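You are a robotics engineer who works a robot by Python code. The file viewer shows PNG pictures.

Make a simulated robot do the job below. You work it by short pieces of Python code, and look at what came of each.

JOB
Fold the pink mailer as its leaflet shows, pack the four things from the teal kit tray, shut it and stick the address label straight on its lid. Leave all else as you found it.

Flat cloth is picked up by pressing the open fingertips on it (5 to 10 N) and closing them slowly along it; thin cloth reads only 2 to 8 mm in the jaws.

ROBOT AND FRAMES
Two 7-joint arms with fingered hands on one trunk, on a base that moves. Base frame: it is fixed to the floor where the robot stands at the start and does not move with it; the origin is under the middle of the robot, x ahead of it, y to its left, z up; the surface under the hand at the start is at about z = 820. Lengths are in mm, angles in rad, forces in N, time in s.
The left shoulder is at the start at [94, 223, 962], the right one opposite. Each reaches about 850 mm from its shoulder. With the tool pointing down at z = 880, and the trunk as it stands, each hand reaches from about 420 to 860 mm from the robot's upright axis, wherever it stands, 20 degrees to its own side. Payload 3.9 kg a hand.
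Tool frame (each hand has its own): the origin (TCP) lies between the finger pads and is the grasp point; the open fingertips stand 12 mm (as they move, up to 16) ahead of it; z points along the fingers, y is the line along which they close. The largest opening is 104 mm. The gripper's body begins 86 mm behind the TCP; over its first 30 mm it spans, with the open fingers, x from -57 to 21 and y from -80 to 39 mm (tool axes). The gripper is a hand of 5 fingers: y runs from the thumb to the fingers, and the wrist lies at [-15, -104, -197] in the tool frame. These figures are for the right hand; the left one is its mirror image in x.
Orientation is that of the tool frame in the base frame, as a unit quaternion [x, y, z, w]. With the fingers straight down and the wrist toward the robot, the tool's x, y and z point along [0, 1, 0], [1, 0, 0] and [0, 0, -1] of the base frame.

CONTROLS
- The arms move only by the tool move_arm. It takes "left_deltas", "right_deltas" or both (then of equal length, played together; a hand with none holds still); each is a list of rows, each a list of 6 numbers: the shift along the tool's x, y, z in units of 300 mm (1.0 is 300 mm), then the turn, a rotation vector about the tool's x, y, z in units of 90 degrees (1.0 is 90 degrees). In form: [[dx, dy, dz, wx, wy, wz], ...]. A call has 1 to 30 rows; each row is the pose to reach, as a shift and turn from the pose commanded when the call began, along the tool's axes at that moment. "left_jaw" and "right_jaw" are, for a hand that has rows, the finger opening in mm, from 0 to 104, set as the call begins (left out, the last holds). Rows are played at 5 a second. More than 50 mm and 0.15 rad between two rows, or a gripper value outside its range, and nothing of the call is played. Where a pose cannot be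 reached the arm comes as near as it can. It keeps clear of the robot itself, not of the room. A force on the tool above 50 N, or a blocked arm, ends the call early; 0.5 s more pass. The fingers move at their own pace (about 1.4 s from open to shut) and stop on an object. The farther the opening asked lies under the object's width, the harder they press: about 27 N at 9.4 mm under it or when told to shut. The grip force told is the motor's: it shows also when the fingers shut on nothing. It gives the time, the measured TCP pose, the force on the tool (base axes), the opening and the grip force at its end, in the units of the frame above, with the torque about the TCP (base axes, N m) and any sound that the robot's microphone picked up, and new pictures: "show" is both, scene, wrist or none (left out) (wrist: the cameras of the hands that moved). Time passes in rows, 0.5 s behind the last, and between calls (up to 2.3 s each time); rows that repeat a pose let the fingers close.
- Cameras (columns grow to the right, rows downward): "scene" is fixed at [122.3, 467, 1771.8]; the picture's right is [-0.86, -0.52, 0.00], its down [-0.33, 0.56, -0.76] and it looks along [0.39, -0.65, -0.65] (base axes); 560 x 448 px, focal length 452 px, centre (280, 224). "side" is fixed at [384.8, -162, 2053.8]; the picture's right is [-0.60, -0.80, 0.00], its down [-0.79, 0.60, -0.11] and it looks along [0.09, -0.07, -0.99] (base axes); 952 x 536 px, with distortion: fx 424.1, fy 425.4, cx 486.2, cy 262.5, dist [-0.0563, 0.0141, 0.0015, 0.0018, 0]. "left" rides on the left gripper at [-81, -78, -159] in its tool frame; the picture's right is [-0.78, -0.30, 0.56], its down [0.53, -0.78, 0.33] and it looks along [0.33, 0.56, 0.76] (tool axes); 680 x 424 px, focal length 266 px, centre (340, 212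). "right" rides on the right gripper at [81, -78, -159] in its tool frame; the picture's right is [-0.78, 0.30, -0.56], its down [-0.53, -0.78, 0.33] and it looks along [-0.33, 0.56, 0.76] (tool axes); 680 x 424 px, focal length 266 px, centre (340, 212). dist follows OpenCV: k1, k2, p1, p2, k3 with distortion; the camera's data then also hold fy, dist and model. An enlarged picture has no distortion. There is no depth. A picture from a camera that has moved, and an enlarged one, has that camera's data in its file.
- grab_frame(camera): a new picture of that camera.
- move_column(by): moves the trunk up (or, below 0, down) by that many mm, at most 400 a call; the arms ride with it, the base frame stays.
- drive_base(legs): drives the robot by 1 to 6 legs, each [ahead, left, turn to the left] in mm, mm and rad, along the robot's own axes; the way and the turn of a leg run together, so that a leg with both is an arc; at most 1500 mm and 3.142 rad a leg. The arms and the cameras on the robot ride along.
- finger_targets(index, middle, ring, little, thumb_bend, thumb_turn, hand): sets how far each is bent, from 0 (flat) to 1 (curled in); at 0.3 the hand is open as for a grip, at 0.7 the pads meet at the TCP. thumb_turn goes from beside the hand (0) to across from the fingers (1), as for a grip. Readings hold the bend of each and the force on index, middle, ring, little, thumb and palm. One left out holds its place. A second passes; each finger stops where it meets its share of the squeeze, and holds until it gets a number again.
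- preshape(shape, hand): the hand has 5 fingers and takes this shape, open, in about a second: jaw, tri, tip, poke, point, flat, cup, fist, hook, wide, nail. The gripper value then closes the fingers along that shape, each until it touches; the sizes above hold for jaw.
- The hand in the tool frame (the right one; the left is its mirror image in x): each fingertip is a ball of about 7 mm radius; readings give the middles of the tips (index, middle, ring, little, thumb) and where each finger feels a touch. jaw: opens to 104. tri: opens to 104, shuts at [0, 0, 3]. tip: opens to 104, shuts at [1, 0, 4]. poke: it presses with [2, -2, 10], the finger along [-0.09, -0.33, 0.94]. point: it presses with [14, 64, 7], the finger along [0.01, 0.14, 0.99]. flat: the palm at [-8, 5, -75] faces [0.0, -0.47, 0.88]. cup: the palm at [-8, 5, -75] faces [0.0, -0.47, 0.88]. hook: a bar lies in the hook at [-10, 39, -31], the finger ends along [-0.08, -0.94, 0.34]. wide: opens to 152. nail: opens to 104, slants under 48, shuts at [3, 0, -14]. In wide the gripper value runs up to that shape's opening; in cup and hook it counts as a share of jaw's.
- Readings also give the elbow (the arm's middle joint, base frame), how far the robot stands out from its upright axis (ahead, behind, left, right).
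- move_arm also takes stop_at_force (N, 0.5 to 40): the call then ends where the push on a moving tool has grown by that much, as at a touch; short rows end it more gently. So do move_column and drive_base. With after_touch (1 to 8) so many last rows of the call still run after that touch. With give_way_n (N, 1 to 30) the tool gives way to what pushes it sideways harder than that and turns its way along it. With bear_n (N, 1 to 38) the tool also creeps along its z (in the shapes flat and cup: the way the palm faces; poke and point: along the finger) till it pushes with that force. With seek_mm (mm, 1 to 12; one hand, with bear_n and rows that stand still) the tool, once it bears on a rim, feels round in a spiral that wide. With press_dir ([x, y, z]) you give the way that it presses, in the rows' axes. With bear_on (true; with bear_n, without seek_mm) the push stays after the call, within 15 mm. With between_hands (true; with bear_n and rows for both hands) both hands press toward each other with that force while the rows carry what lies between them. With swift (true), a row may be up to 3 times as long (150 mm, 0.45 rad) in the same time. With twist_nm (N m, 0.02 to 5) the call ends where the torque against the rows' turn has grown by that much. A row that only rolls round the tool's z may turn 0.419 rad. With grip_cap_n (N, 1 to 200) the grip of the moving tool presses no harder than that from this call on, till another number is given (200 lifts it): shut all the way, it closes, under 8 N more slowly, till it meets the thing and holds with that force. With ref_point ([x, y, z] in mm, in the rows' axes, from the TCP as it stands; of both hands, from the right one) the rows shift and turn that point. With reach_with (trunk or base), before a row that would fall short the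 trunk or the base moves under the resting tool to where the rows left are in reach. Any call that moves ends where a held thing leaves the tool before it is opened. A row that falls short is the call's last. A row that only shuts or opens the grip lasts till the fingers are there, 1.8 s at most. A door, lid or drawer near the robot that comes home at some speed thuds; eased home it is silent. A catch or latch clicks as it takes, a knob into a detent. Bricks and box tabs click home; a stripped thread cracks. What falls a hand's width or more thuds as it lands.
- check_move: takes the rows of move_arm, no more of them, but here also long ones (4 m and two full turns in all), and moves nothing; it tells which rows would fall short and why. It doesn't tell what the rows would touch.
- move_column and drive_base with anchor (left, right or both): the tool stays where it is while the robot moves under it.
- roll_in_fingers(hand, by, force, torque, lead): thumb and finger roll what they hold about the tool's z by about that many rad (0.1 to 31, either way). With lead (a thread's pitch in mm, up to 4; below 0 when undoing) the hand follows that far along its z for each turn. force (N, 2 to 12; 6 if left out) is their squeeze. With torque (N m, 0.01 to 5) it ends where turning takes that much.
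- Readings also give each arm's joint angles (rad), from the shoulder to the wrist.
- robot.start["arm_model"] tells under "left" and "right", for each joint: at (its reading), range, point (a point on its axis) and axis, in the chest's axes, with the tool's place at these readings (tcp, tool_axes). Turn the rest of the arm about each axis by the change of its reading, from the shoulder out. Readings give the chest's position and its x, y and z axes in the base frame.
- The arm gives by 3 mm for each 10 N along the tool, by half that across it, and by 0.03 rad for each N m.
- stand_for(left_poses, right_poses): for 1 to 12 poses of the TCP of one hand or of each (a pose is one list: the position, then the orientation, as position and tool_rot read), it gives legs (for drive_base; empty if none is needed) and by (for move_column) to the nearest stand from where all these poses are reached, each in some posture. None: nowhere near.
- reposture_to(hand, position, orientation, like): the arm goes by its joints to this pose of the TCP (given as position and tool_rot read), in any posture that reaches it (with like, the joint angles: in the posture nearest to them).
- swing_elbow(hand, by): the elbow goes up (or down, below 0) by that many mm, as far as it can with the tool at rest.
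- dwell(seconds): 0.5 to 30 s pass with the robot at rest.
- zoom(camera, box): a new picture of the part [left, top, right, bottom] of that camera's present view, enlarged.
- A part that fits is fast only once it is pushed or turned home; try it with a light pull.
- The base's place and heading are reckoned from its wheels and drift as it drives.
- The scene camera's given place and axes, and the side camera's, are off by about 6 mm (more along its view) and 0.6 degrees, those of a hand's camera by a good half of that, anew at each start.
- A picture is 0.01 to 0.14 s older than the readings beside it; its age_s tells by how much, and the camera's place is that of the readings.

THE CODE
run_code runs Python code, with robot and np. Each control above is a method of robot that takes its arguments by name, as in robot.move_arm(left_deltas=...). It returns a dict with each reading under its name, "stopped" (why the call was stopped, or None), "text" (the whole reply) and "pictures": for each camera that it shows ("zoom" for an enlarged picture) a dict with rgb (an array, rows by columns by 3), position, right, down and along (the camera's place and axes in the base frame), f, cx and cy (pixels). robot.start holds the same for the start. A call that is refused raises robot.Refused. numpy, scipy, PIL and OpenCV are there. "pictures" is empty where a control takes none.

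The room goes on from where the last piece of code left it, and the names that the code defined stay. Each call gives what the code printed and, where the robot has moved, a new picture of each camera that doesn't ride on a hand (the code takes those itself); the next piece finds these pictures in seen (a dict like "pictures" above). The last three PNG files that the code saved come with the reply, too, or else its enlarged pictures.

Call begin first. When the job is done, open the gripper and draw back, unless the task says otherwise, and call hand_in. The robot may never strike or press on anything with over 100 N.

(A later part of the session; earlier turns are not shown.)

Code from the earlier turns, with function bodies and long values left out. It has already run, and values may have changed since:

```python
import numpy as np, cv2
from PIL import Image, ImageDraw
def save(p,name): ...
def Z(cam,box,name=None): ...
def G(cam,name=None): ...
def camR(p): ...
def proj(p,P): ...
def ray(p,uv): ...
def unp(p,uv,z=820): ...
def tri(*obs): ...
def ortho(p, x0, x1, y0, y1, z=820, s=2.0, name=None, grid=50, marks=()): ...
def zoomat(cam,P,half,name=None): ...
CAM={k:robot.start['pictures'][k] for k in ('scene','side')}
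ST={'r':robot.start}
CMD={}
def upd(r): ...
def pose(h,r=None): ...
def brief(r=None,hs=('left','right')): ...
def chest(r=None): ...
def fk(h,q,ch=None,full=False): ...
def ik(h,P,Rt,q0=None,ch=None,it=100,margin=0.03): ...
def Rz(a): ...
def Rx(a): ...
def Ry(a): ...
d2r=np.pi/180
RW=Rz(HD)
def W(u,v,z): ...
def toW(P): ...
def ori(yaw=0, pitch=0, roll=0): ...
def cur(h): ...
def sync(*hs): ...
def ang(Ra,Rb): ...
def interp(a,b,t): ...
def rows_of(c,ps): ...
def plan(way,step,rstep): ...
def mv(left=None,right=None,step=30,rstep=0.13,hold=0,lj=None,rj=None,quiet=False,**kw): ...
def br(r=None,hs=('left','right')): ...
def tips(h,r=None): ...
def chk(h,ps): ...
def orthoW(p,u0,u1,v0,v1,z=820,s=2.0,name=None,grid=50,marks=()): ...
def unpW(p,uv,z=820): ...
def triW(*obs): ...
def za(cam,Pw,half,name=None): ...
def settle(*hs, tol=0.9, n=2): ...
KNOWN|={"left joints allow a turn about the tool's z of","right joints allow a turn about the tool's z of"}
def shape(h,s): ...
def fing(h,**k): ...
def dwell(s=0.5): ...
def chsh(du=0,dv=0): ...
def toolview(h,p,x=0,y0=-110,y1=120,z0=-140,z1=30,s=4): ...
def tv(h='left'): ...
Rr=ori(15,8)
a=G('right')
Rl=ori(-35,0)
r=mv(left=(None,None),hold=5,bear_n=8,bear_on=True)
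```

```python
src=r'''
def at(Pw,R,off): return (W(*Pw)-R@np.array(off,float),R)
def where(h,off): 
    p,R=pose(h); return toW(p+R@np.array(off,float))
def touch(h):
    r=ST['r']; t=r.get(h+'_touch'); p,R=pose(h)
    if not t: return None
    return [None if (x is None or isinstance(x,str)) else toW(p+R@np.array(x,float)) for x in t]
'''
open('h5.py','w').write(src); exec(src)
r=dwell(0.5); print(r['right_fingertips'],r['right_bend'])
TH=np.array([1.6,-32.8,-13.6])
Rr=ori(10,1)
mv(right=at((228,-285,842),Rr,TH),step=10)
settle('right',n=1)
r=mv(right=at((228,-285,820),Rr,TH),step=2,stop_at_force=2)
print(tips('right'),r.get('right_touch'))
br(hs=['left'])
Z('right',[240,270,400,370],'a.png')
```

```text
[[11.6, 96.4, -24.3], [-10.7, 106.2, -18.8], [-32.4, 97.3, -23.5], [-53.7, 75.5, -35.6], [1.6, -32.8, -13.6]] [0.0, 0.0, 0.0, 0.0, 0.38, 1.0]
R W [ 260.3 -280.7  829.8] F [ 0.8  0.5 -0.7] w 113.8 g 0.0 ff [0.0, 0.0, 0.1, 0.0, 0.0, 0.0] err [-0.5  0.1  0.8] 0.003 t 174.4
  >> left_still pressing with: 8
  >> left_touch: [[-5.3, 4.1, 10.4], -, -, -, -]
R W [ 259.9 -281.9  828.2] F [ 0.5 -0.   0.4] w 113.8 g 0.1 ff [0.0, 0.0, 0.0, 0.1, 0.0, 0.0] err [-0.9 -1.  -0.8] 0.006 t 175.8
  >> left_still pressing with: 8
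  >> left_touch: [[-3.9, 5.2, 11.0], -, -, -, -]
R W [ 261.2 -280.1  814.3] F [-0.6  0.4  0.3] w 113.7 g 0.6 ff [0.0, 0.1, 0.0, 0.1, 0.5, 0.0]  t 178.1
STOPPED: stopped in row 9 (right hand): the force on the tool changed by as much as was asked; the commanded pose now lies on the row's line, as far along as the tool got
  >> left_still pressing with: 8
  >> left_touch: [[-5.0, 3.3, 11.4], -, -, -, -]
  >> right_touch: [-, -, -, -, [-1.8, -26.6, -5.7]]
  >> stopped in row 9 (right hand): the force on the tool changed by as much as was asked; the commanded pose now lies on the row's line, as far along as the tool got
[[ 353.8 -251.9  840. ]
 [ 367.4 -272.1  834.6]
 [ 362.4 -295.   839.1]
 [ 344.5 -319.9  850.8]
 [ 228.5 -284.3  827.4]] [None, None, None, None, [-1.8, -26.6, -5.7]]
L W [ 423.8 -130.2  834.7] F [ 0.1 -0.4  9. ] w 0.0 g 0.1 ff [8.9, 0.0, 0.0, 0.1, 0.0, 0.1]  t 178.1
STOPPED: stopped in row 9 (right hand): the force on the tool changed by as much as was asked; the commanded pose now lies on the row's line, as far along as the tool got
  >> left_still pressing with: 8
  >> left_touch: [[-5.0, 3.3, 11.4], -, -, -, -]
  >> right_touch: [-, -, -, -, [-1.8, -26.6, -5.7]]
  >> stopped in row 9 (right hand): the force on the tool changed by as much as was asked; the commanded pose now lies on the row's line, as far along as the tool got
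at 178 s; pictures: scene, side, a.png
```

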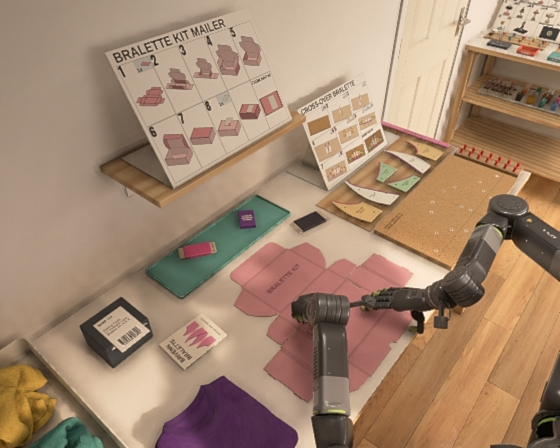

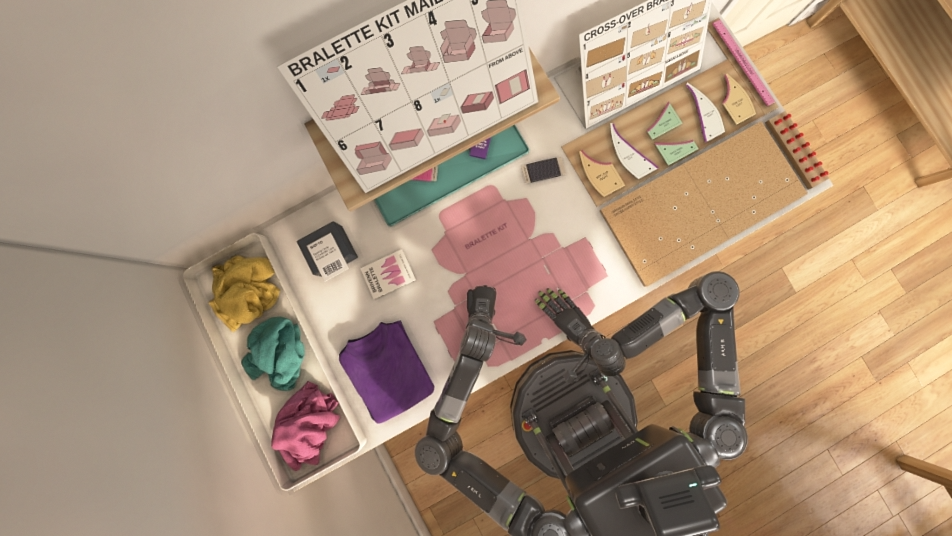

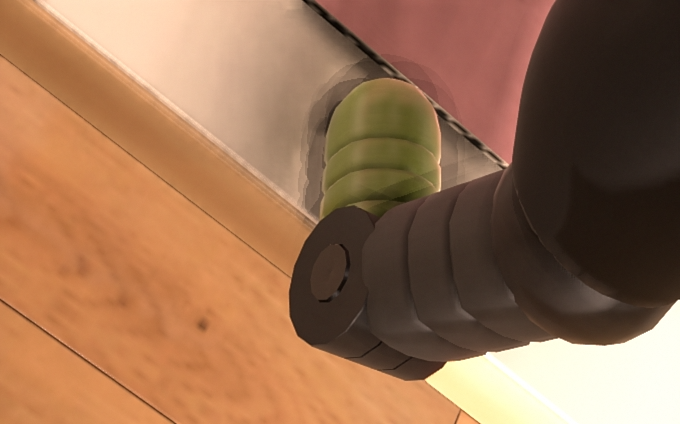

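```python
src=r'''
def br(r=None,hs=('left','right'),t=True):
    r=r or ST['r']
    for h in hs:
        p,R=pose(h,r); s=''
        if h in CMD: s='err '+str(toW(p-CMD[h][0]))
        F=r.get(h+'_mean force',r[h+'_force'])
        tc=r.get(h+'_touch'); ts=''
        if tc: ts=' touch '+' '.join('%s:%s@%s'%('IMRLT'[i] if i<5 else 'P',np.array(x),toW(p+R@np.array(x,float))) for i,x in enumerate(tc) if x is not None)
        print(h[0].upper(),toW(p),'F',toW(F),'w',r[h+'_width'],'ff',r[h+'_finger forces'],s,ts)
    if r.get('stopped'): print('  STOP:',r['stopped'][:110])
    for l in r['text'].split('\n'):
        k=l.split(':')[0]
        if k not in KNOWN and l.strip() and not k.startswith('stopped in'): print('  >>',l[:400])
KNOWN|={'left_touch','right_touch','left_mean force','right_mean force','left_still pressing with','right_still pressing with'}
'''
open('h5.py','a').write(src); exec(src)
p0=pose('right')[0].copy()
for du in (0,4,8,12,16):
    mv(right=(p0+W(du,0,-1.2),Rr),step=2,hold=2)
    print('   thumb',tips('right')[4])
br(hs=['left'])
Z('right',[240,270,400,370],'a.png')
```

```text
R [ 261.1 -280.4  814.1] F [ 0.5 -0.1  2.1] w 113.2 ff [0.1, 0.0, 0.1, 0.1, 2.6, 0.0] err [-0.2 -0.3  1. ]  touch T:[ -2.  -27.9  -6.3]@[ 233.9 -287.3  820. ]
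   thumb [ 228.3 -284.6  827.2]
R [ 264.6 -280.3  814.7] F [-1.   0.   2.7] w 113.9 ff [0.0, 0.0, 0.1, 0.0, 2.7, 0.0] err [-0.6 -0.3  1.6]  touch T:[ -2.  -27.1  -5.3]@[ 238.2 -287.1  819.6]
   thumb [ 231.8 -284.6  827.8]
R [ 267.5 -281.2  814.9] F [-3.  -0.6  5.8] w 114.2 ff [0.0, 0.1, 0.0, 0.0, 6.7, 0.1] err [-1.7 -1.1  1.8]  touch T:[ -2.9 -28.4  -6.1]@[ 240.  -289.   820.6]
   thumb [ 234.2 -284.7  828.8]
R [ 270.4 -281.4  815.4] F [-5.1 -1.1  6.7] w 114.9 ff [0.1, 0.0, 0.0, 0.0, 8.8, 0.0] err [-2.8 -1.3  2.3]  touch T:[ -2.4 -27.9  -6.3]@[ 243.2 -288.5  821.2]
   thumb [ 237.  -284.8  829.2]
R [ 274.8 -281.7  815.5] F [-5.7 -1.8  6.1] w 115.3 ff [0.0, 0.0, 0.1, 0.0, 9.4, 0.1] err [-2.5 -1.6  2.4]  touch T:[ -1.8 -28.4  -5.7]@[ 247.  -288.3  820.7]
   thumb [ 241.4 -285.2  829.3]
L [ 424.  -128.7  830.9] F [2.4 0.  7.8] w 0.0 ff [7.8, 0.1, 0.0, 0.1, 0.1, 0.1]   touch I:[-6.4 -6.   8.3]@[ 415.5 -130.5  822.5]
at 184 s; pictures: scene, side, a.png
```

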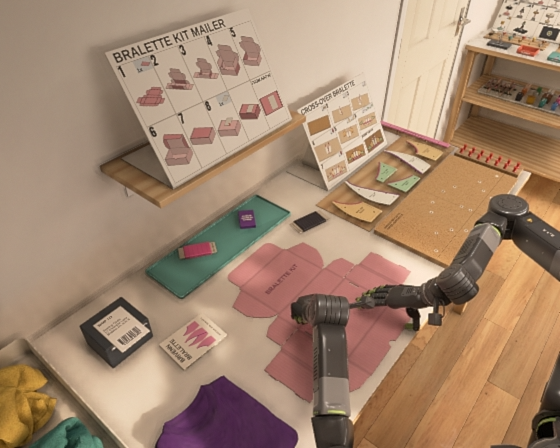

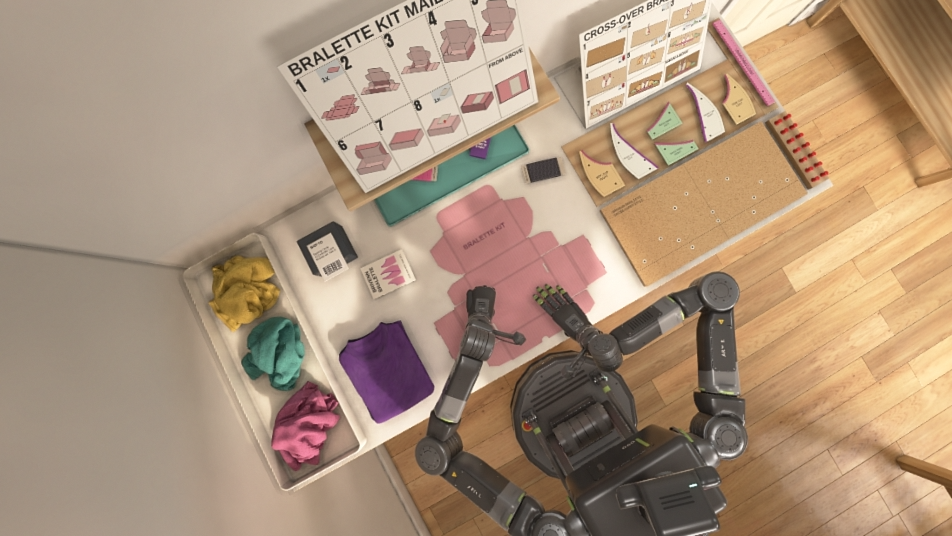

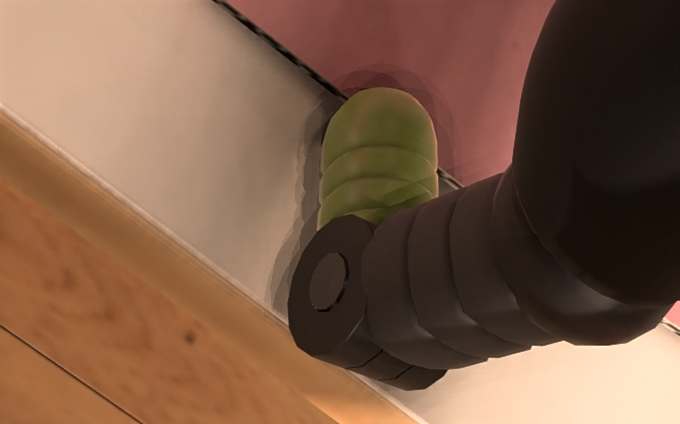

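```python
p1=CMD['right'][0].copy()
for dz in (3,6,10,15):
    du=67-np.sqrt(67**2-max(0,dz-2)**2)
    mv(right=(p1+W(du,0,dz),Rr),step=2,hold=2)
    print('   thumb',tips('right')[4])
Z('right',[200,240,420,380],'a.png'); za('scene',(260,-270,830),35,'b.png')
```

```text
R [ 276.6 -282.9  816.1] F [-2.5 -1.3 -0. ] w 115.2 ff [0.1, 0.1, 0.0, 0.1, 2.1, 0.0] err [-0.6 -2.8  0. ]  touch T:[ -1.8 -29.8  -4.8]@[ 247.5 -289.7  820.2]
   thumb [ 243.2 -286.3  829.7]
R [ 276.8 -281.4  819.6] F [-0.8 -0.3  0. ] w 113.9 ff [0.0, 0.1, 0.1, 0.0, 0.1, 0.1] err [-0.5 -1.3  0.5] 
   thumb [ 244.6 -285.7  832.7]
R [ 277.4 -279.9  824. ] F [-0.  -0.1 -0.2] w 113.9 ff [0.0, 0.1, 0.1, 0.1, 0.0, 0.0] err [-0.3  0.2  0.9] 
   thumb [ 245.2 -284.2  837.1]
R [ 278.3 -280.6  827.8] F [-0.5  0.2 -0.1] w 113.9 ff [0.0, 0.0, 0.0, 0.0, 0.0, 0.1] err [-0.2 -0.6 -0.3] 
   thumb [ 246.1 -285.   840.9]
at 188 s; pictures: scene, side, a.png, b.png
```

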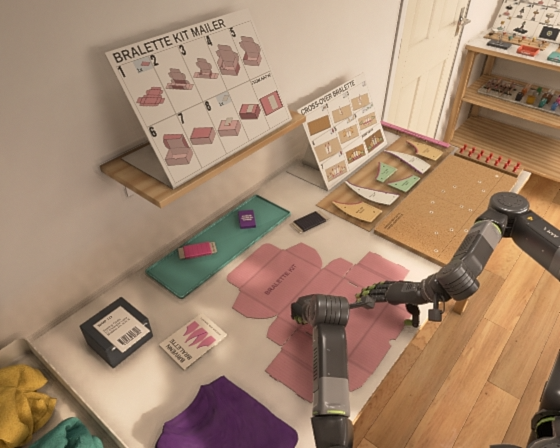

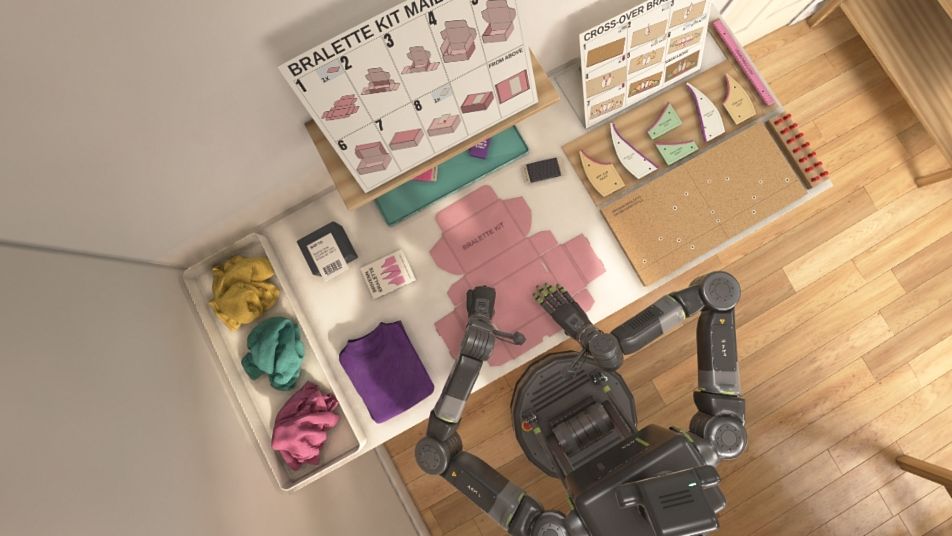

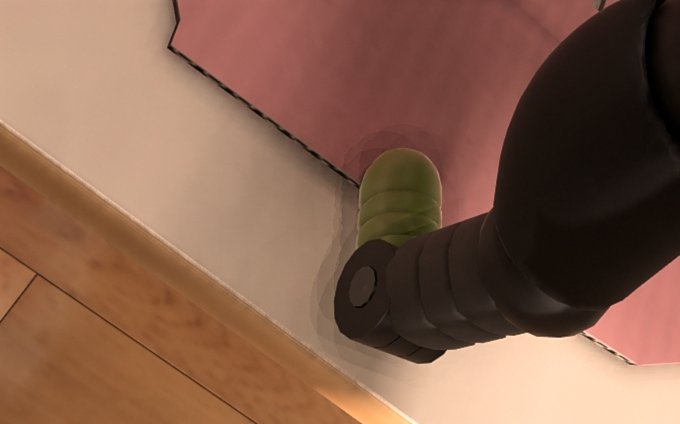

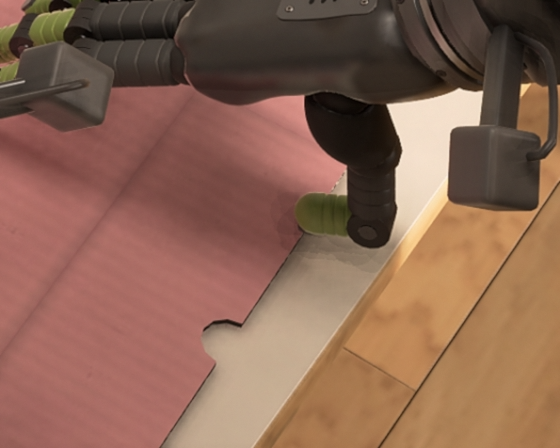

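```python
sync()
mv(left=(W(424,-129,900),ori(-35)),right=(W(278,-281,900),Rr),step=15)
mv(left=(W(380,160,1000),ori(-10)),right=(W(330,-600,1000),ori(10)))
def mosaic(u0,u1,v0,v1,z=822.5,s=3,grid=20,half=45,marks=(),name=None):
    p=za('side',((u0+u1)/2,(v0+v1)/2,z),half); return orthoW(p,u0,u1,v0,v1,z=z,s=s,grid=grid,marks=marks,name=name)
mosaic(220,480,-230,60,s=4,half=72,name='a.png')
mosaic(440,740,-240,0,s=4,half=70,name='b.png')
mosaic(220,540,-490,-200,s=3.5,half=78,name='c.png');
```

```text
L [ 422.5 -128.6  894.7] F [-0.5 -0.3 -0.3] w 0.0 ff [0.0, 0.1, 0.0, 0.0, 0.1, 0.1] err [-1.5  0.4 -5.3] 
R [ 277.6 -281.2  899.8] F [ 0.6 -0.7  0.3] w 113.9 ff [0.1, 0.1, 0.1, 0.1, 0.0, 0.1] err [-0.4 -0.2 -0.2] 
L [382.3 159.5 995.3] F [ 0.3 -0.6 -1.1] w 0.0 ff [0.0, 0.1, 0.0, 0.0, 0.0, 0.1] err [ 2.3 -0.5 -4.7] 
R [ 332.8 -598.7 1001.4] F [ 0.4 -0.2  0.4] w 113.9 ff [0.1, 0.0, 0.1, 0.0, 0.0, 0.0] err [2.8 1.3 1.4]
at 194 s; pictures: scene, side, a.png, b.png, c.png
```

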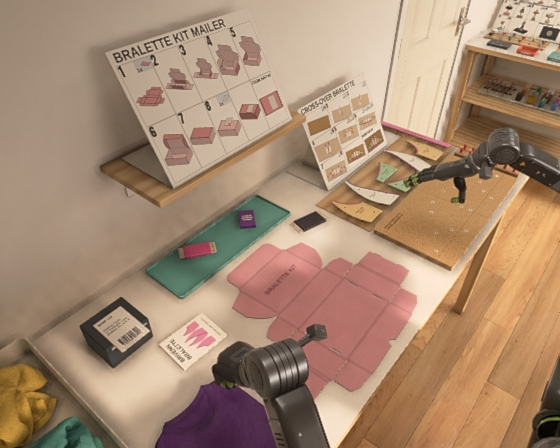

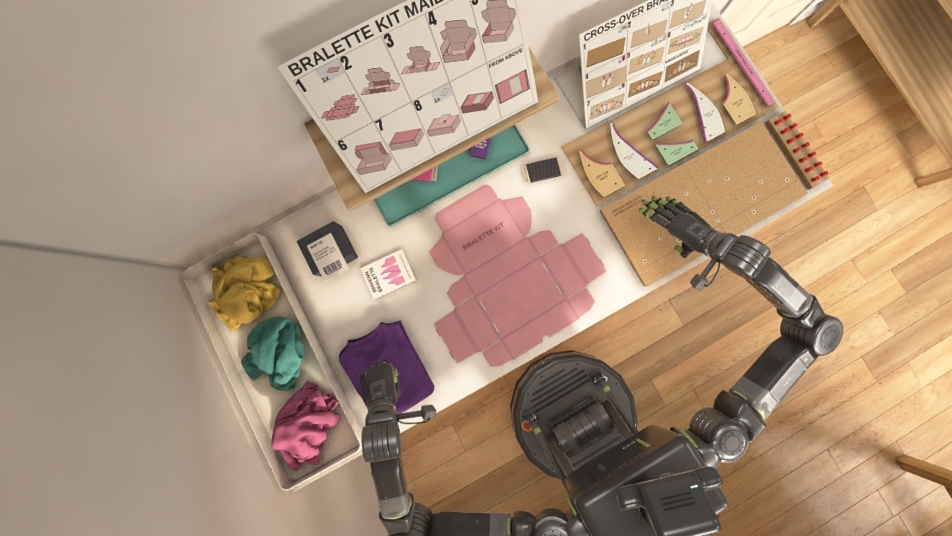

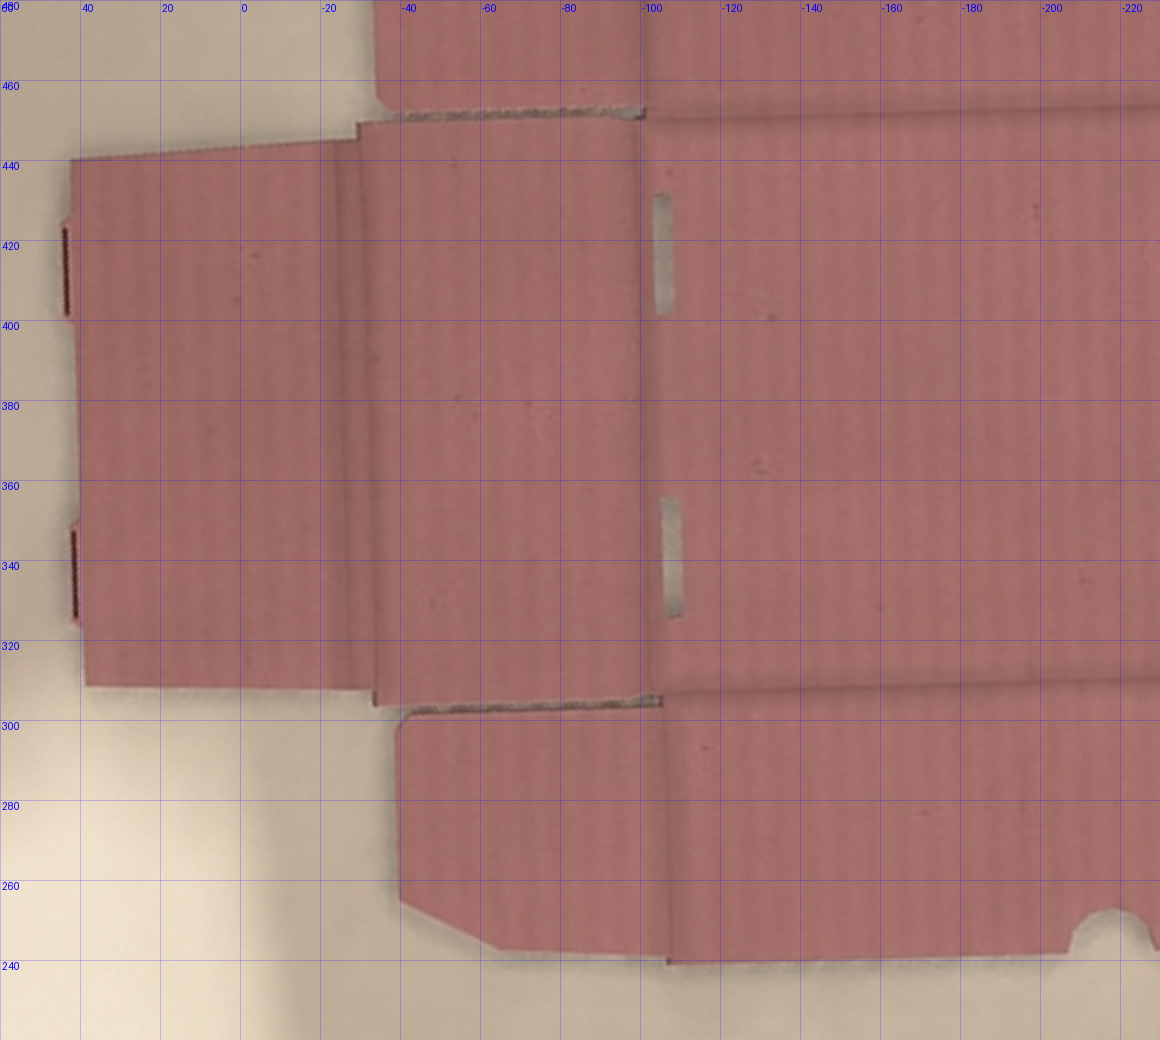

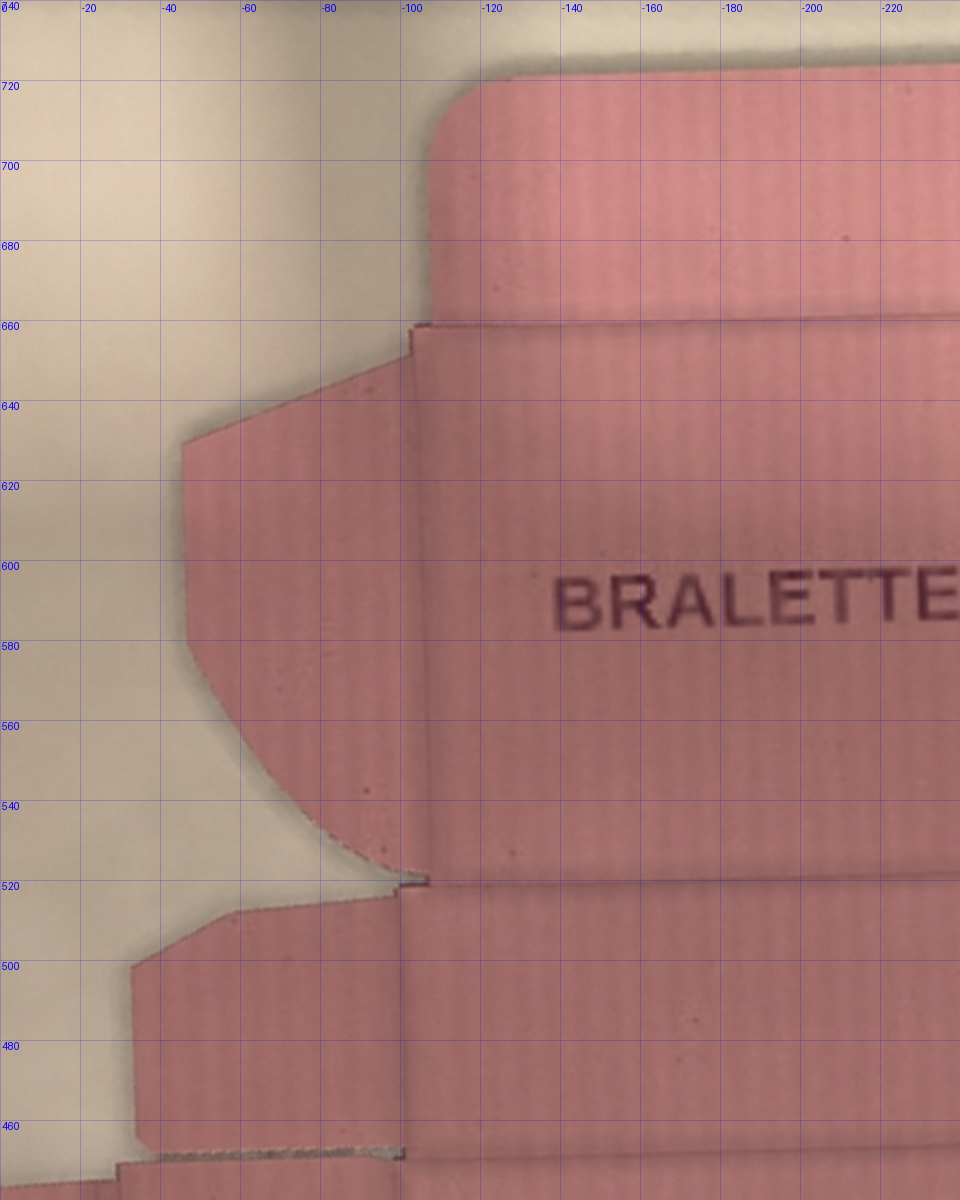

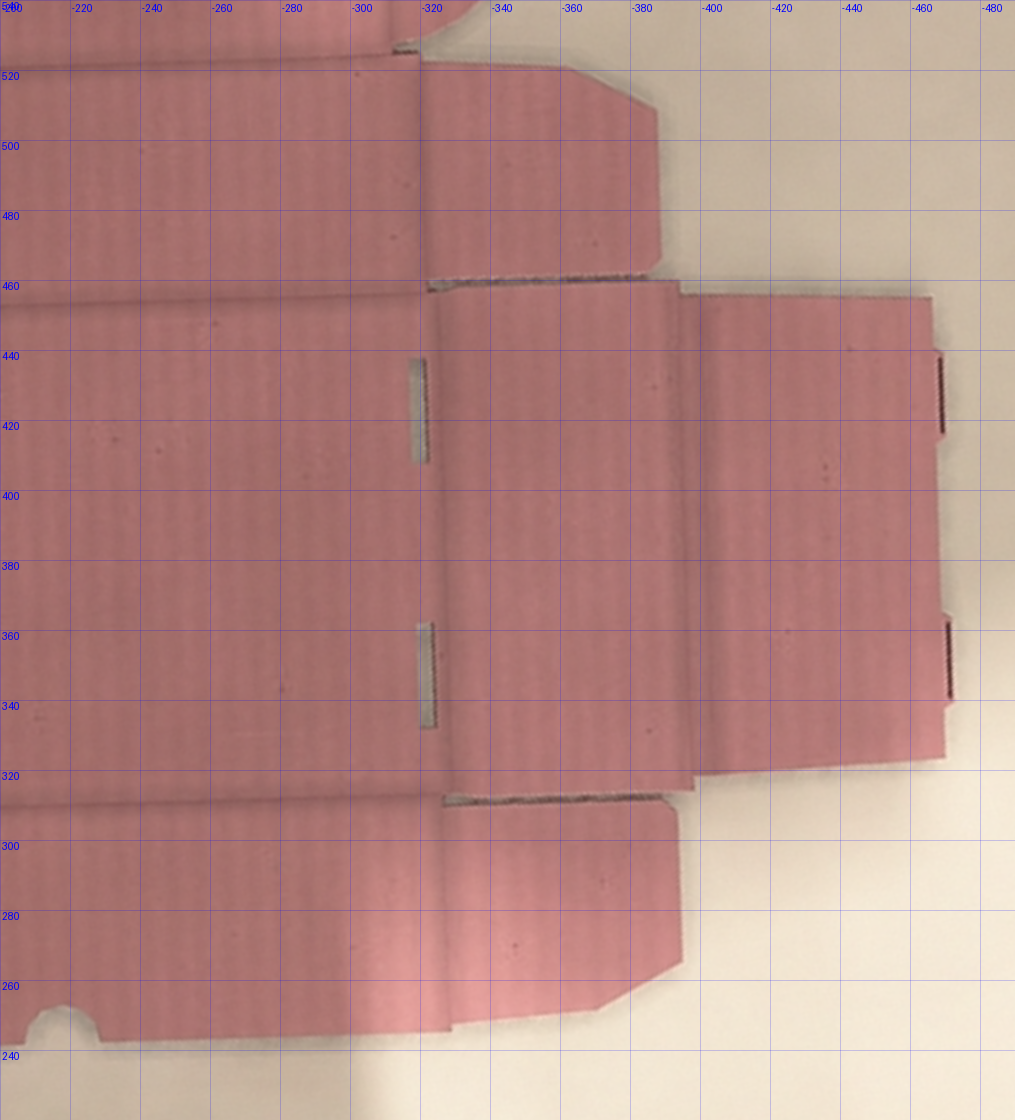

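```python
src=r'''
BX=dict(u=381.7,v=-213.6,yaw=1.6,z=821.5,tilt=0,f=0,b=0,fl=0,fr=0,bl=0,br=0,lo=0,ls=0,li=0,ro=0,rs=0,ri=0,lid=0,dl=0,dr=0,tk=0)
HA,HB=71.7,112.5
def T4(R=np.eye(3),t=(0,0,0)):
    T=np.eye(4); T[:3,:3]=R; T[:3,3]=t; return T
def child(T,o,dirdeg,a):
    # child frame: x away from the hinge, y along the hinge, z the inner face; folded up by a
    return T@T4(Rz(dirdeg*d2r),(o[0],o[1],0))@T4(Ry(-a*d2r))
def frames(B=None):
    B=B or BX; F={}
    F['base']=T0=T4(Rz(B['yaw']*d2r)@Ry(-B['tilt']*d2r),(B['u'],B['v'],B['z']))
    F['f']=child(T0,(-HA,0),180,B['f']); F['b']=child(T0,(HA,0),0,B['b'])
    F['fl']=child(F['f'],(0,-110.5),-90,B['fl']); F['fr']=child(F['f'],(0,110.5),90,B['fr'])
    F['bl']=child(F['b'],(0,110.5),90,B['bl']); F['br']=child(F['b'],(0,-110.5),-90,B['br'])
    for s,g in (('l',1),('r',-1)):
        F[s+'o']=child(T0,(0,g*HB),90*g,B[s+'o']); F[s+'s']=child(F[s+'o'],(70,0),0,B[s+'s']); F[s+'i']=child(F[s+'s'],(7,0),0,B[s+'i'])
    F['lid']=child(F['b'],(68.5,0),0,B['lid']); F['tk']=child(F['lid'],(139.5,0),0,B['tk'])
    F['dl']=child(F['lid'],(0,103),90,B['dl']); F['dr']=child(F['lid'],(0,-103),-90,B['dr'])
    return F
def rect(x0,x1,y0,y1): return [(x0,y0),(x1,y0),(x1,y1),(x0,y1)]
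EAR=[(0,3.5),(63,3.5),(67,7),(67,50),(42,63),(0,65.5)]
DUST=[(0,2),(10,4),(28,16),(45,37),(58.5,62),(58.5,112),(0,133)]
def fl_(P): return [(x,-y) for x,y in P]
INN=[(0,-68.5),(65.5,-66),(65.5,-50),(68.5,-49),(68.5,-27),(65.5,-26),(65.5,26),(68.5,27),(68.5,49),(65.5,50),(65.5,66),(0,68.5)]
POLY=dict(base=rect(-HA,HA,-HB,HB),f=[(0,-110.5),(67.5,-110.5),(67.5,-10),(57,0),(67.5,10),(67.5,110.5),(0,110.5)],b=rect(0,68.5,-110.5,110.5),fl=EAR,fr=fl_(EAR),bl=fl_(EAR),br=EAR,
  lo=rect(0,70,-73,73),ro=rect(0,70,-73,73),ls=rect(0,7,-68.5,68.5),rs=rect(0,7,-68.5,68.5),li=INN,ri=INN,lid=rect(0,139.5,-103,103),
  tk=[(0,-98),(42,-98),(56,-92),(62,-78),(62,78),(56,92),(42,98),(0,98)],dl=fl_(DUST),dr=DUST)
def bp(k,x,y,z=0,B=None): return (frames(B)[k]@np.array([x,y,z,1.]))[:3]
def wires(B=None):
    F=frames(B); L=[]
    for k,P in POLY.items(): L.append((k,np.array([(F[k]@np.array([x,y,0,1.]))[:3] for x,y in P])))
    for a in (1,-1):
        for g in (1,-1): L.append(('slot',np.array([(F['base']@np.array([x,y,1,1.]))[:3] for x,y in rect(23*a,53*a,104.5*g,109*g)])))
    return L
OFF={'side':np.zeros(3),'scene':np.zeros(3)}
def fix(p,cam):
    q=dict(p)
    if cam in OFF: q['position']=np.array(p['position'])+W(*OFF[cam])
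    return q
def za(cam,Pw,half,name=None):
    if cam not in OFF: 
        CAM[cam]=G(cam); return zoomat(cam,W(*Pw),half,name)
    return fix(zoomat(cam,W(*(np.array(Pw,float)-OFF[cam])),half,name),cam)
def over(p,name=None,B=None,pts=(),sc=1,keys=None):
    I=Image.fromarray(np.asarray(p['rgb']).astype(np.uint8))
    if sc!=1: I=I.resize((int(I.width*sc),int(I.height*sc)),Image.BICUBIC)
    D=ImageDraw.Draw(I,'RGBA')
    for k,P in wires(B):
        if keys and k not in keys: continue
        uv=proj(p,P@RW.T)*sc
        if (uv<-5e3).any(): continue
        D.line([tuple(x) for x in uv]+[tuple(uv[0])],fill=(0,90,255,170),width=1)
    for P in pts:
        u,v=proj(p,W(*P))*sc; D.ellipse([u-3,v-3,u+3,v+3],outline=(0,255,0,255))
    if name: I.save(name)
    return np.array(I)
from scipy.optimize import least_squares
def fit(obs,keys,B=None,apply=True):
    # obs: (picture, uv, panel, x, y[, z])
    B0=dict(B or BX)
    def res(x):
        Bq=dict(B0); Bq.update(zip(keys,x)); o=[]
        for ob in obs:
            p,uv,k=ob[:3]; P=W(*bp(k,*ob[3:],B=Bq)); d=ray(p,uv); e=P-p['position']; o+=list(e-d*(d@e))
        return np.array(o)
    s=least_squares(res,[B0[k] for k in keys]); print({k:round(float(x),1) for k,x in zip(keys,s.x)},'res',np.linalg.norm(s.fun.reshape(-1,3),axis=1))
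    if apply: BX.update({k:float(x) for k,x in zip(keys,s.x)})
'''
open('h6.py','w').write(src); exec(src)
over(za('side',(460,-213,822),125),'a.png')
shape('right','poke'); shape('right','poke')
Rl=ori(-30,0); Rr=ori(30,0)
mv(left=[(W(400,-125,900),Rl),(W(400,-125,845),Rl)],right=[(W(405,-305,900),Rr),(W(405,-305,845),Rr)])
settle('left','right',n=1)
print(tips('left')[0],tips('right')[0])
```

```text
L [ 399.6 -123.8  839. ] F [-0.2 -0.1  0.6] w 0.0 ff [0.1, 0.1, 0.0, 0.0, 0.0, 0.0] err [-0.4  1.2 -6. ] 
R [ 405.3 -304.9  842.9] F [-0.7 -1.  -0.3] w 0.3 ff [0.1, 0.0, 0.0, 0.0, 0.0, 0.0] err [ 0.3  0.1 -2.1] 
L [ 400.4 -125.6  845.5] F [-0.3  0.3 -0.4] w 0.0 ff [0.0, 0.0, 0.1, 0.0, 0.1, 0.1] err [ 0.4 -0.6  0.5] 
R [ 404.7 -304.8  847.5] F [-0.2  0.1  0.1] w 0.3 ff [0.1, 0.0, 0.0, 0.0, 0.1, 0.0] err [-0.3  0.2  2.5] 
[ 399.  -127.8  842.2] [ 404.4 -302.3  843.9]
at 200 s; pictures: scene, side, a.png
```

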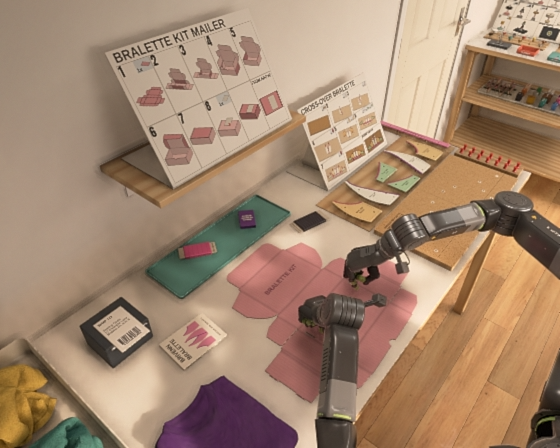

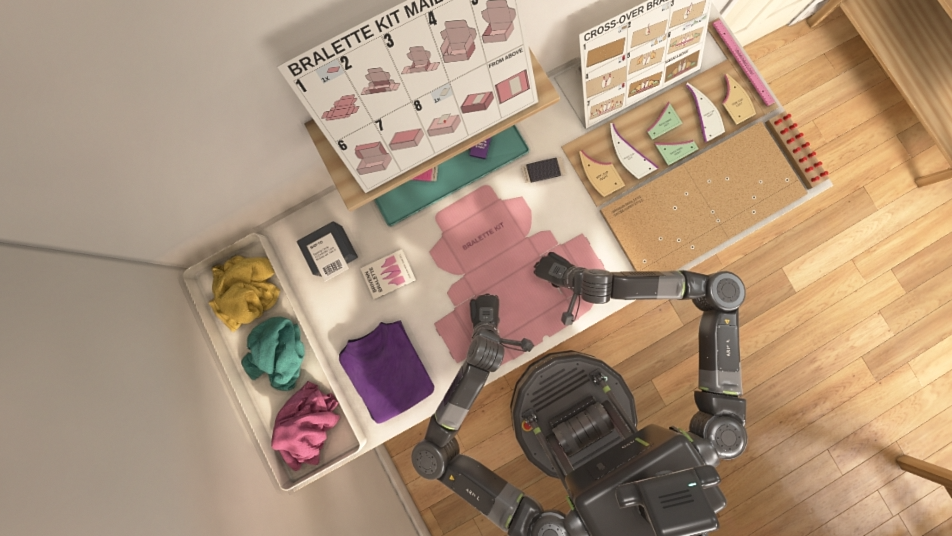

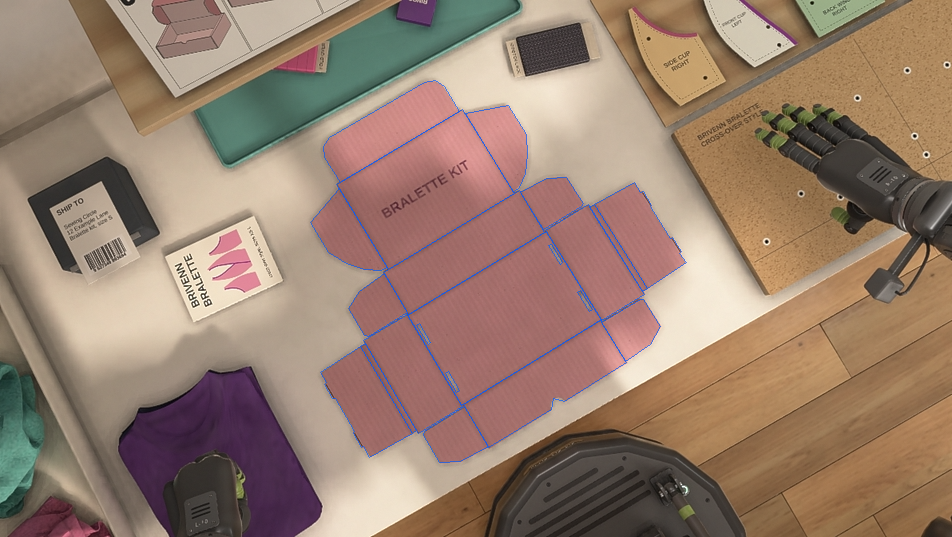

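```python
mv(left=(W(400,-125,820),Rl),step=2,stop_at_force=2)
mv(right=(W(405,-305,820),Rr),step=2,stop_at_force=2)
mv(left=(None,None),right=(None,None),hold=5,bear_n=4)
pl=pose('left')[0]; pr=pose('right')[0]
mv(left=(pl+W(-50,0,0),None),right=(pr+W(-56,0,0),None),step=5,bear_n=4)
over(za('side',(420,-213,822),125),'a.png');
```

```text
L [ 397.8 -125.8  833.9] F [-0.8 -0.   2.4] w 0.0 ff [1.9, 0.1, 0.0, 0.1, 0.0, 0.0]   touch I:[-5.9  2.6 10.9]@[ 397.1 -132.2  823. ]
  STOP: stopped in row 9 (left hand): the force on the tool changed by as much as was asked; the commanded pose now li
R [ 404.5 -304.4  834.2] F [-0.9 -1.4  2.5] w 0.3 ff [1.8, 0.0, 0.1, 0.0, 0.0, 0.1]   touch I:[ 5.4  3.8 11.1]@[ 405.  -297.8  823.1]
  STOP: stopped in row 10 (right hand): the force on the tool changed by as much as was asked; the commanded pose now 
L [ 397.3 -125.9  833.3] F [ 0.1 -0.3  4.1] w 0.0 ff [4.4, 0.0, 0.0, 0.1, 0.1, 0.1]   touch I:[-4.3  2.6 10.4]@[ 397.5 -130.9  822.9]
R [ 403.4 -305.1  832.6] F [0.8 0.3 2.1] w 0.3 ff [2.3, 0.0, 0.1, 0.1, 0.1, 0.0]   touch I:[ 6.4 -2.9  9.2]@[ 397.6 -301.1  823.4]
L [ 348.1 -125.1  834.7] F [ 1.  -0.3  1.7] w 0.0 ff [1.8, 0.0, 0.0, 0.1, 0.1, 0.0]   touch I:[-4.8  2.3 10.9]@[ 347.7 -130.4  823.8]
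R [ 347.  -303.3  832.9] F [ 0.9 -0.9  3.6] w 0.3 ff [4.2, 0.0, 0.0, 0.1, 0.0, 0.0]   touch I:[ 5.3  3.3 10.3]@[ 347.2 -297.   822.6]
at 210 s; pictures: scene, side, a.png
```

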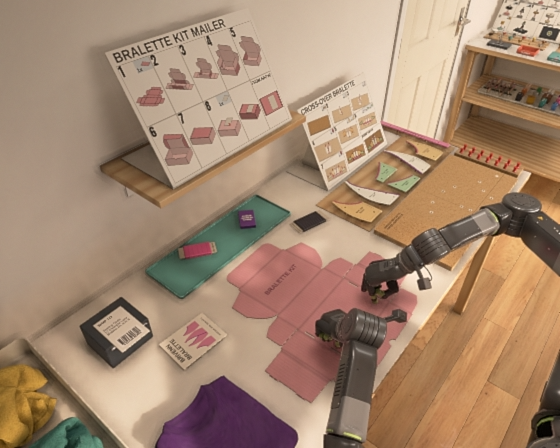

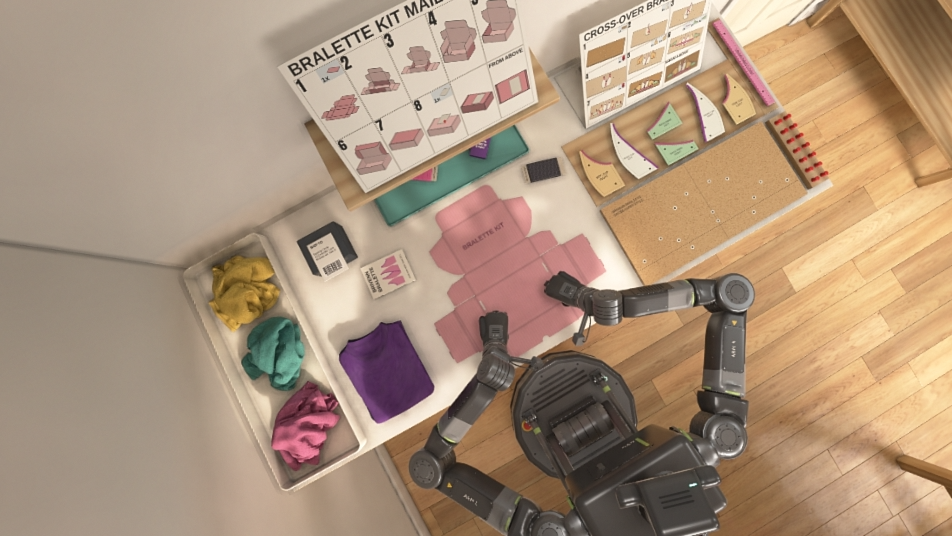

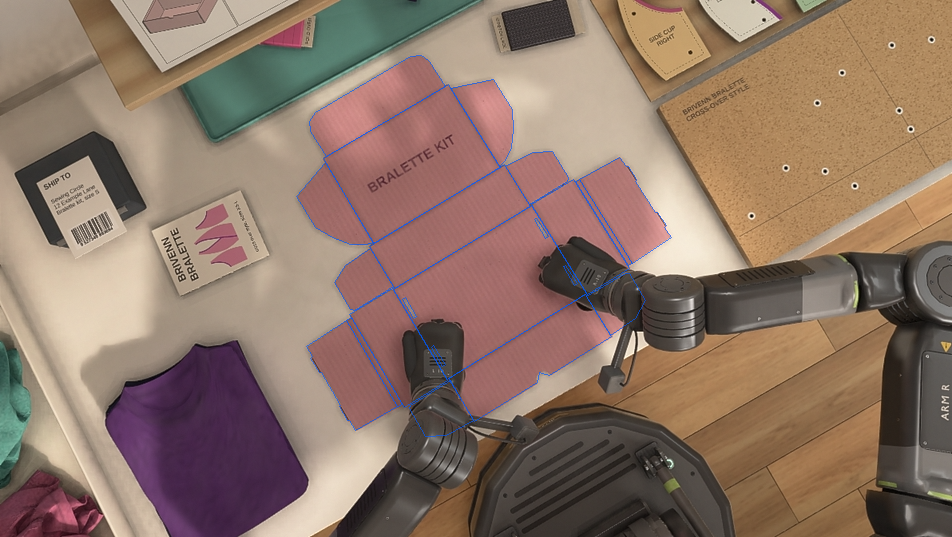

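```python
sync()
mv(left=(W(348,-125,880),Rl),right=(W(347,-303,880),Rr),step=15)
r=upd(robot.drive_base(legs=[[-90,0,0]])); sync(); print(r['robot x, y, heading'])
Rl=ori(-30,35); Rr=ori(30,35)
IL=np.array([-2,1,3.4]); IR=np.array([2,1,3.4])
mv(left=[at((415,-125,880),Rl,IL),at((415,-125,842),Rl,IL)],right=[at((420,-305,880),Rr,IR),at((420,-305,842),Rr,IR)])
settle('left','right',n=1)
mv(left=at((415,-125,820),Rl,IL),step=2,stop_at_force=3)
mv(right=at((420,-305,820),Rr,IR),step=2,stop_at_force=3)
print(ST['r']['left_fingertips'][0],ST['r']['right_fingertips'][0])
```

```text
L [ 348.9 -125.   879.4] F [ 0.6  0.8 -0.5] w 0.0 ff [0.0, 0.0, 0.0, 0.0, 0.1, 0.0] err [ 0.9  0.  -0.6] 
R [ 347.8 -304.7  880.2] F [0.4 0.5 0.5] w 0.3 ff [0.0, 0.0, 0.0, 0.0, 0.0, 0.1] err [ 0.8 -1.7  0.2] 
[-286.1, -176.8, -0.126]
L [ 416.6 -123.1  843.9] F [ 0.3  0.8 -0.3] w 0.0 ff [0.1, 0.0, 0.1, 0.0, 0.1, 0.1] err [ 3.  -1.3 -0.3] 
R [ 417.9 -310.8  842.9] F [-0.  -0.5 -0.1] w 0.3 ff [0.0, 0.0, 0.0, 0.0, 0.0, 0.0] err [-0.7 -2.7 -1.3] 
L [ 412.8 -121.6  845.4] F [-0.1 -0.9  0.1] w 0.0 ff [0.0, 0.1, 0.0, 0.0, 0.0, 0.0] err [-0.8  0.3  1.2] 
R [ 419.9 -307.1  844.1] F [ 0.   0.  -0.1] w 0.3 ff [0.0, 0.0, 0.0, 0.0, 0.1, 0.1] err [ 1.3  1.  -0.1] 
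L [ 410.6 -120.9  831.2] F [-0.5  1.2  1.9] w 0.0 ff [1.9, 0.0, 0.1, 0.0, 0.0, 0.0]   touch I:[-1.2 -2.8  7.4]@[ 411.7 -122.9  823.5]
  STOP: stopped in row 10 (left hand): the force on the tool changed by as much as was asked; the commanded pose now l
R [ 418.5 -307.2  831.4] F [-0.1  0.5  1.3] w 0.3 ff [1.9, 0.1, 0.0, 0.0, 0.0, 0.1]   touch I:[ 1.7 -2.1  8.7]@[ 420.5 -304.   823.1]
  STOP: stopped in row 10 (right hand): the force on the tool changed by as much as was asked; the commanded pose now 
[-2.2, 0.9, 3.0] [1.5, 0.8, 3.2]
at 221 s; pictures: scene, side
```

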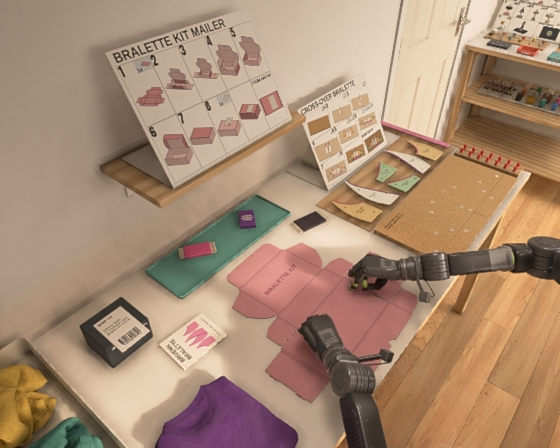

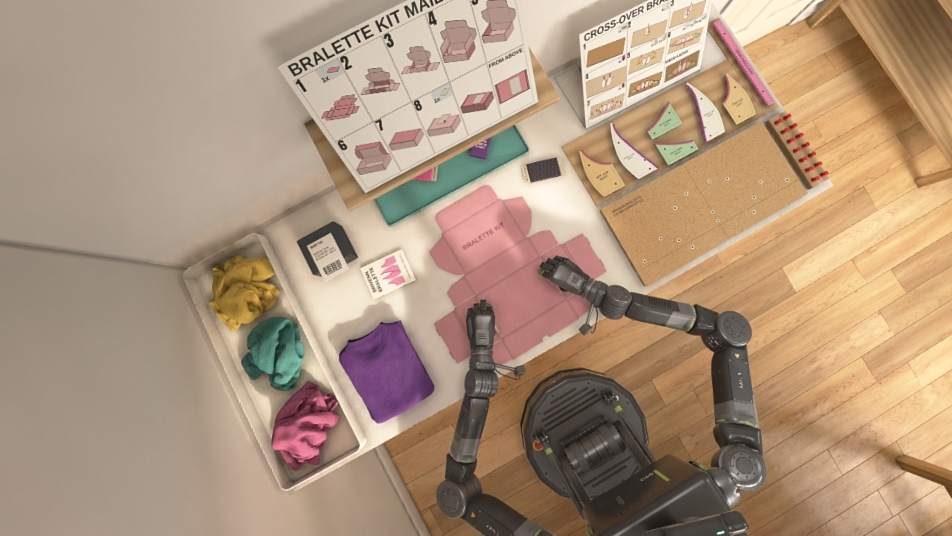

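```python
def dn(h): return [float(x) for x in cur(h)[1].T@np.array([0,0,-1.])]
mv(left=(None,None),right=(None,None),hold=5,bear_n=4)
pl=pose('left')[0]; pr=pose('right')[0]
mv(left=(pl+W(-50,0,0),None),right=(pr+W(-55,0,0),None),step=5,bear_n=4)
over(za('side',(420,-213,822),125),'a.png');
```

```text
L [ 412.8 -121.7  830.2] F [ 0.  -0.2  3.2] w 0.0 ff [3.9, 0.0, 0.0, 0.1, 0.0, 0.0]   touch I:[-2.6 -4.1  7.2]@[ 412.2 -124.4  822. ]
R [ 419.1 -307.1  831.3] F [-0.3 -0.2  3.2] w 0.3 ff [4.1, 0.0, 0.0, 0.1, 0.0, 0.0]   touch I:[ 2.1 -2.9  7.3]@[ 419.7 -304.3  823.7]
L [ 366.1 -122.6  830.1] F [ 2.7 -0.9  9.3] w 0.0 ff [9.7, 0.0, 0.0, 0.0, 0.0, 0.0]   touch I:[-3.8 -1.4  7.1]@[ 366.8 -127.4  823.5]
R [ 366.7 -305.5  830.4] F [2.8 0.6 7.2] w 0.3 ff [8.0, 0.0, 0.0, 0.1, 0.1, 0.0]   touch I:[ 2.4 -2.2  6.5]@[ 367.2 -302.4  823.8]
at 225 s; pictures: scene, side, a.png
```

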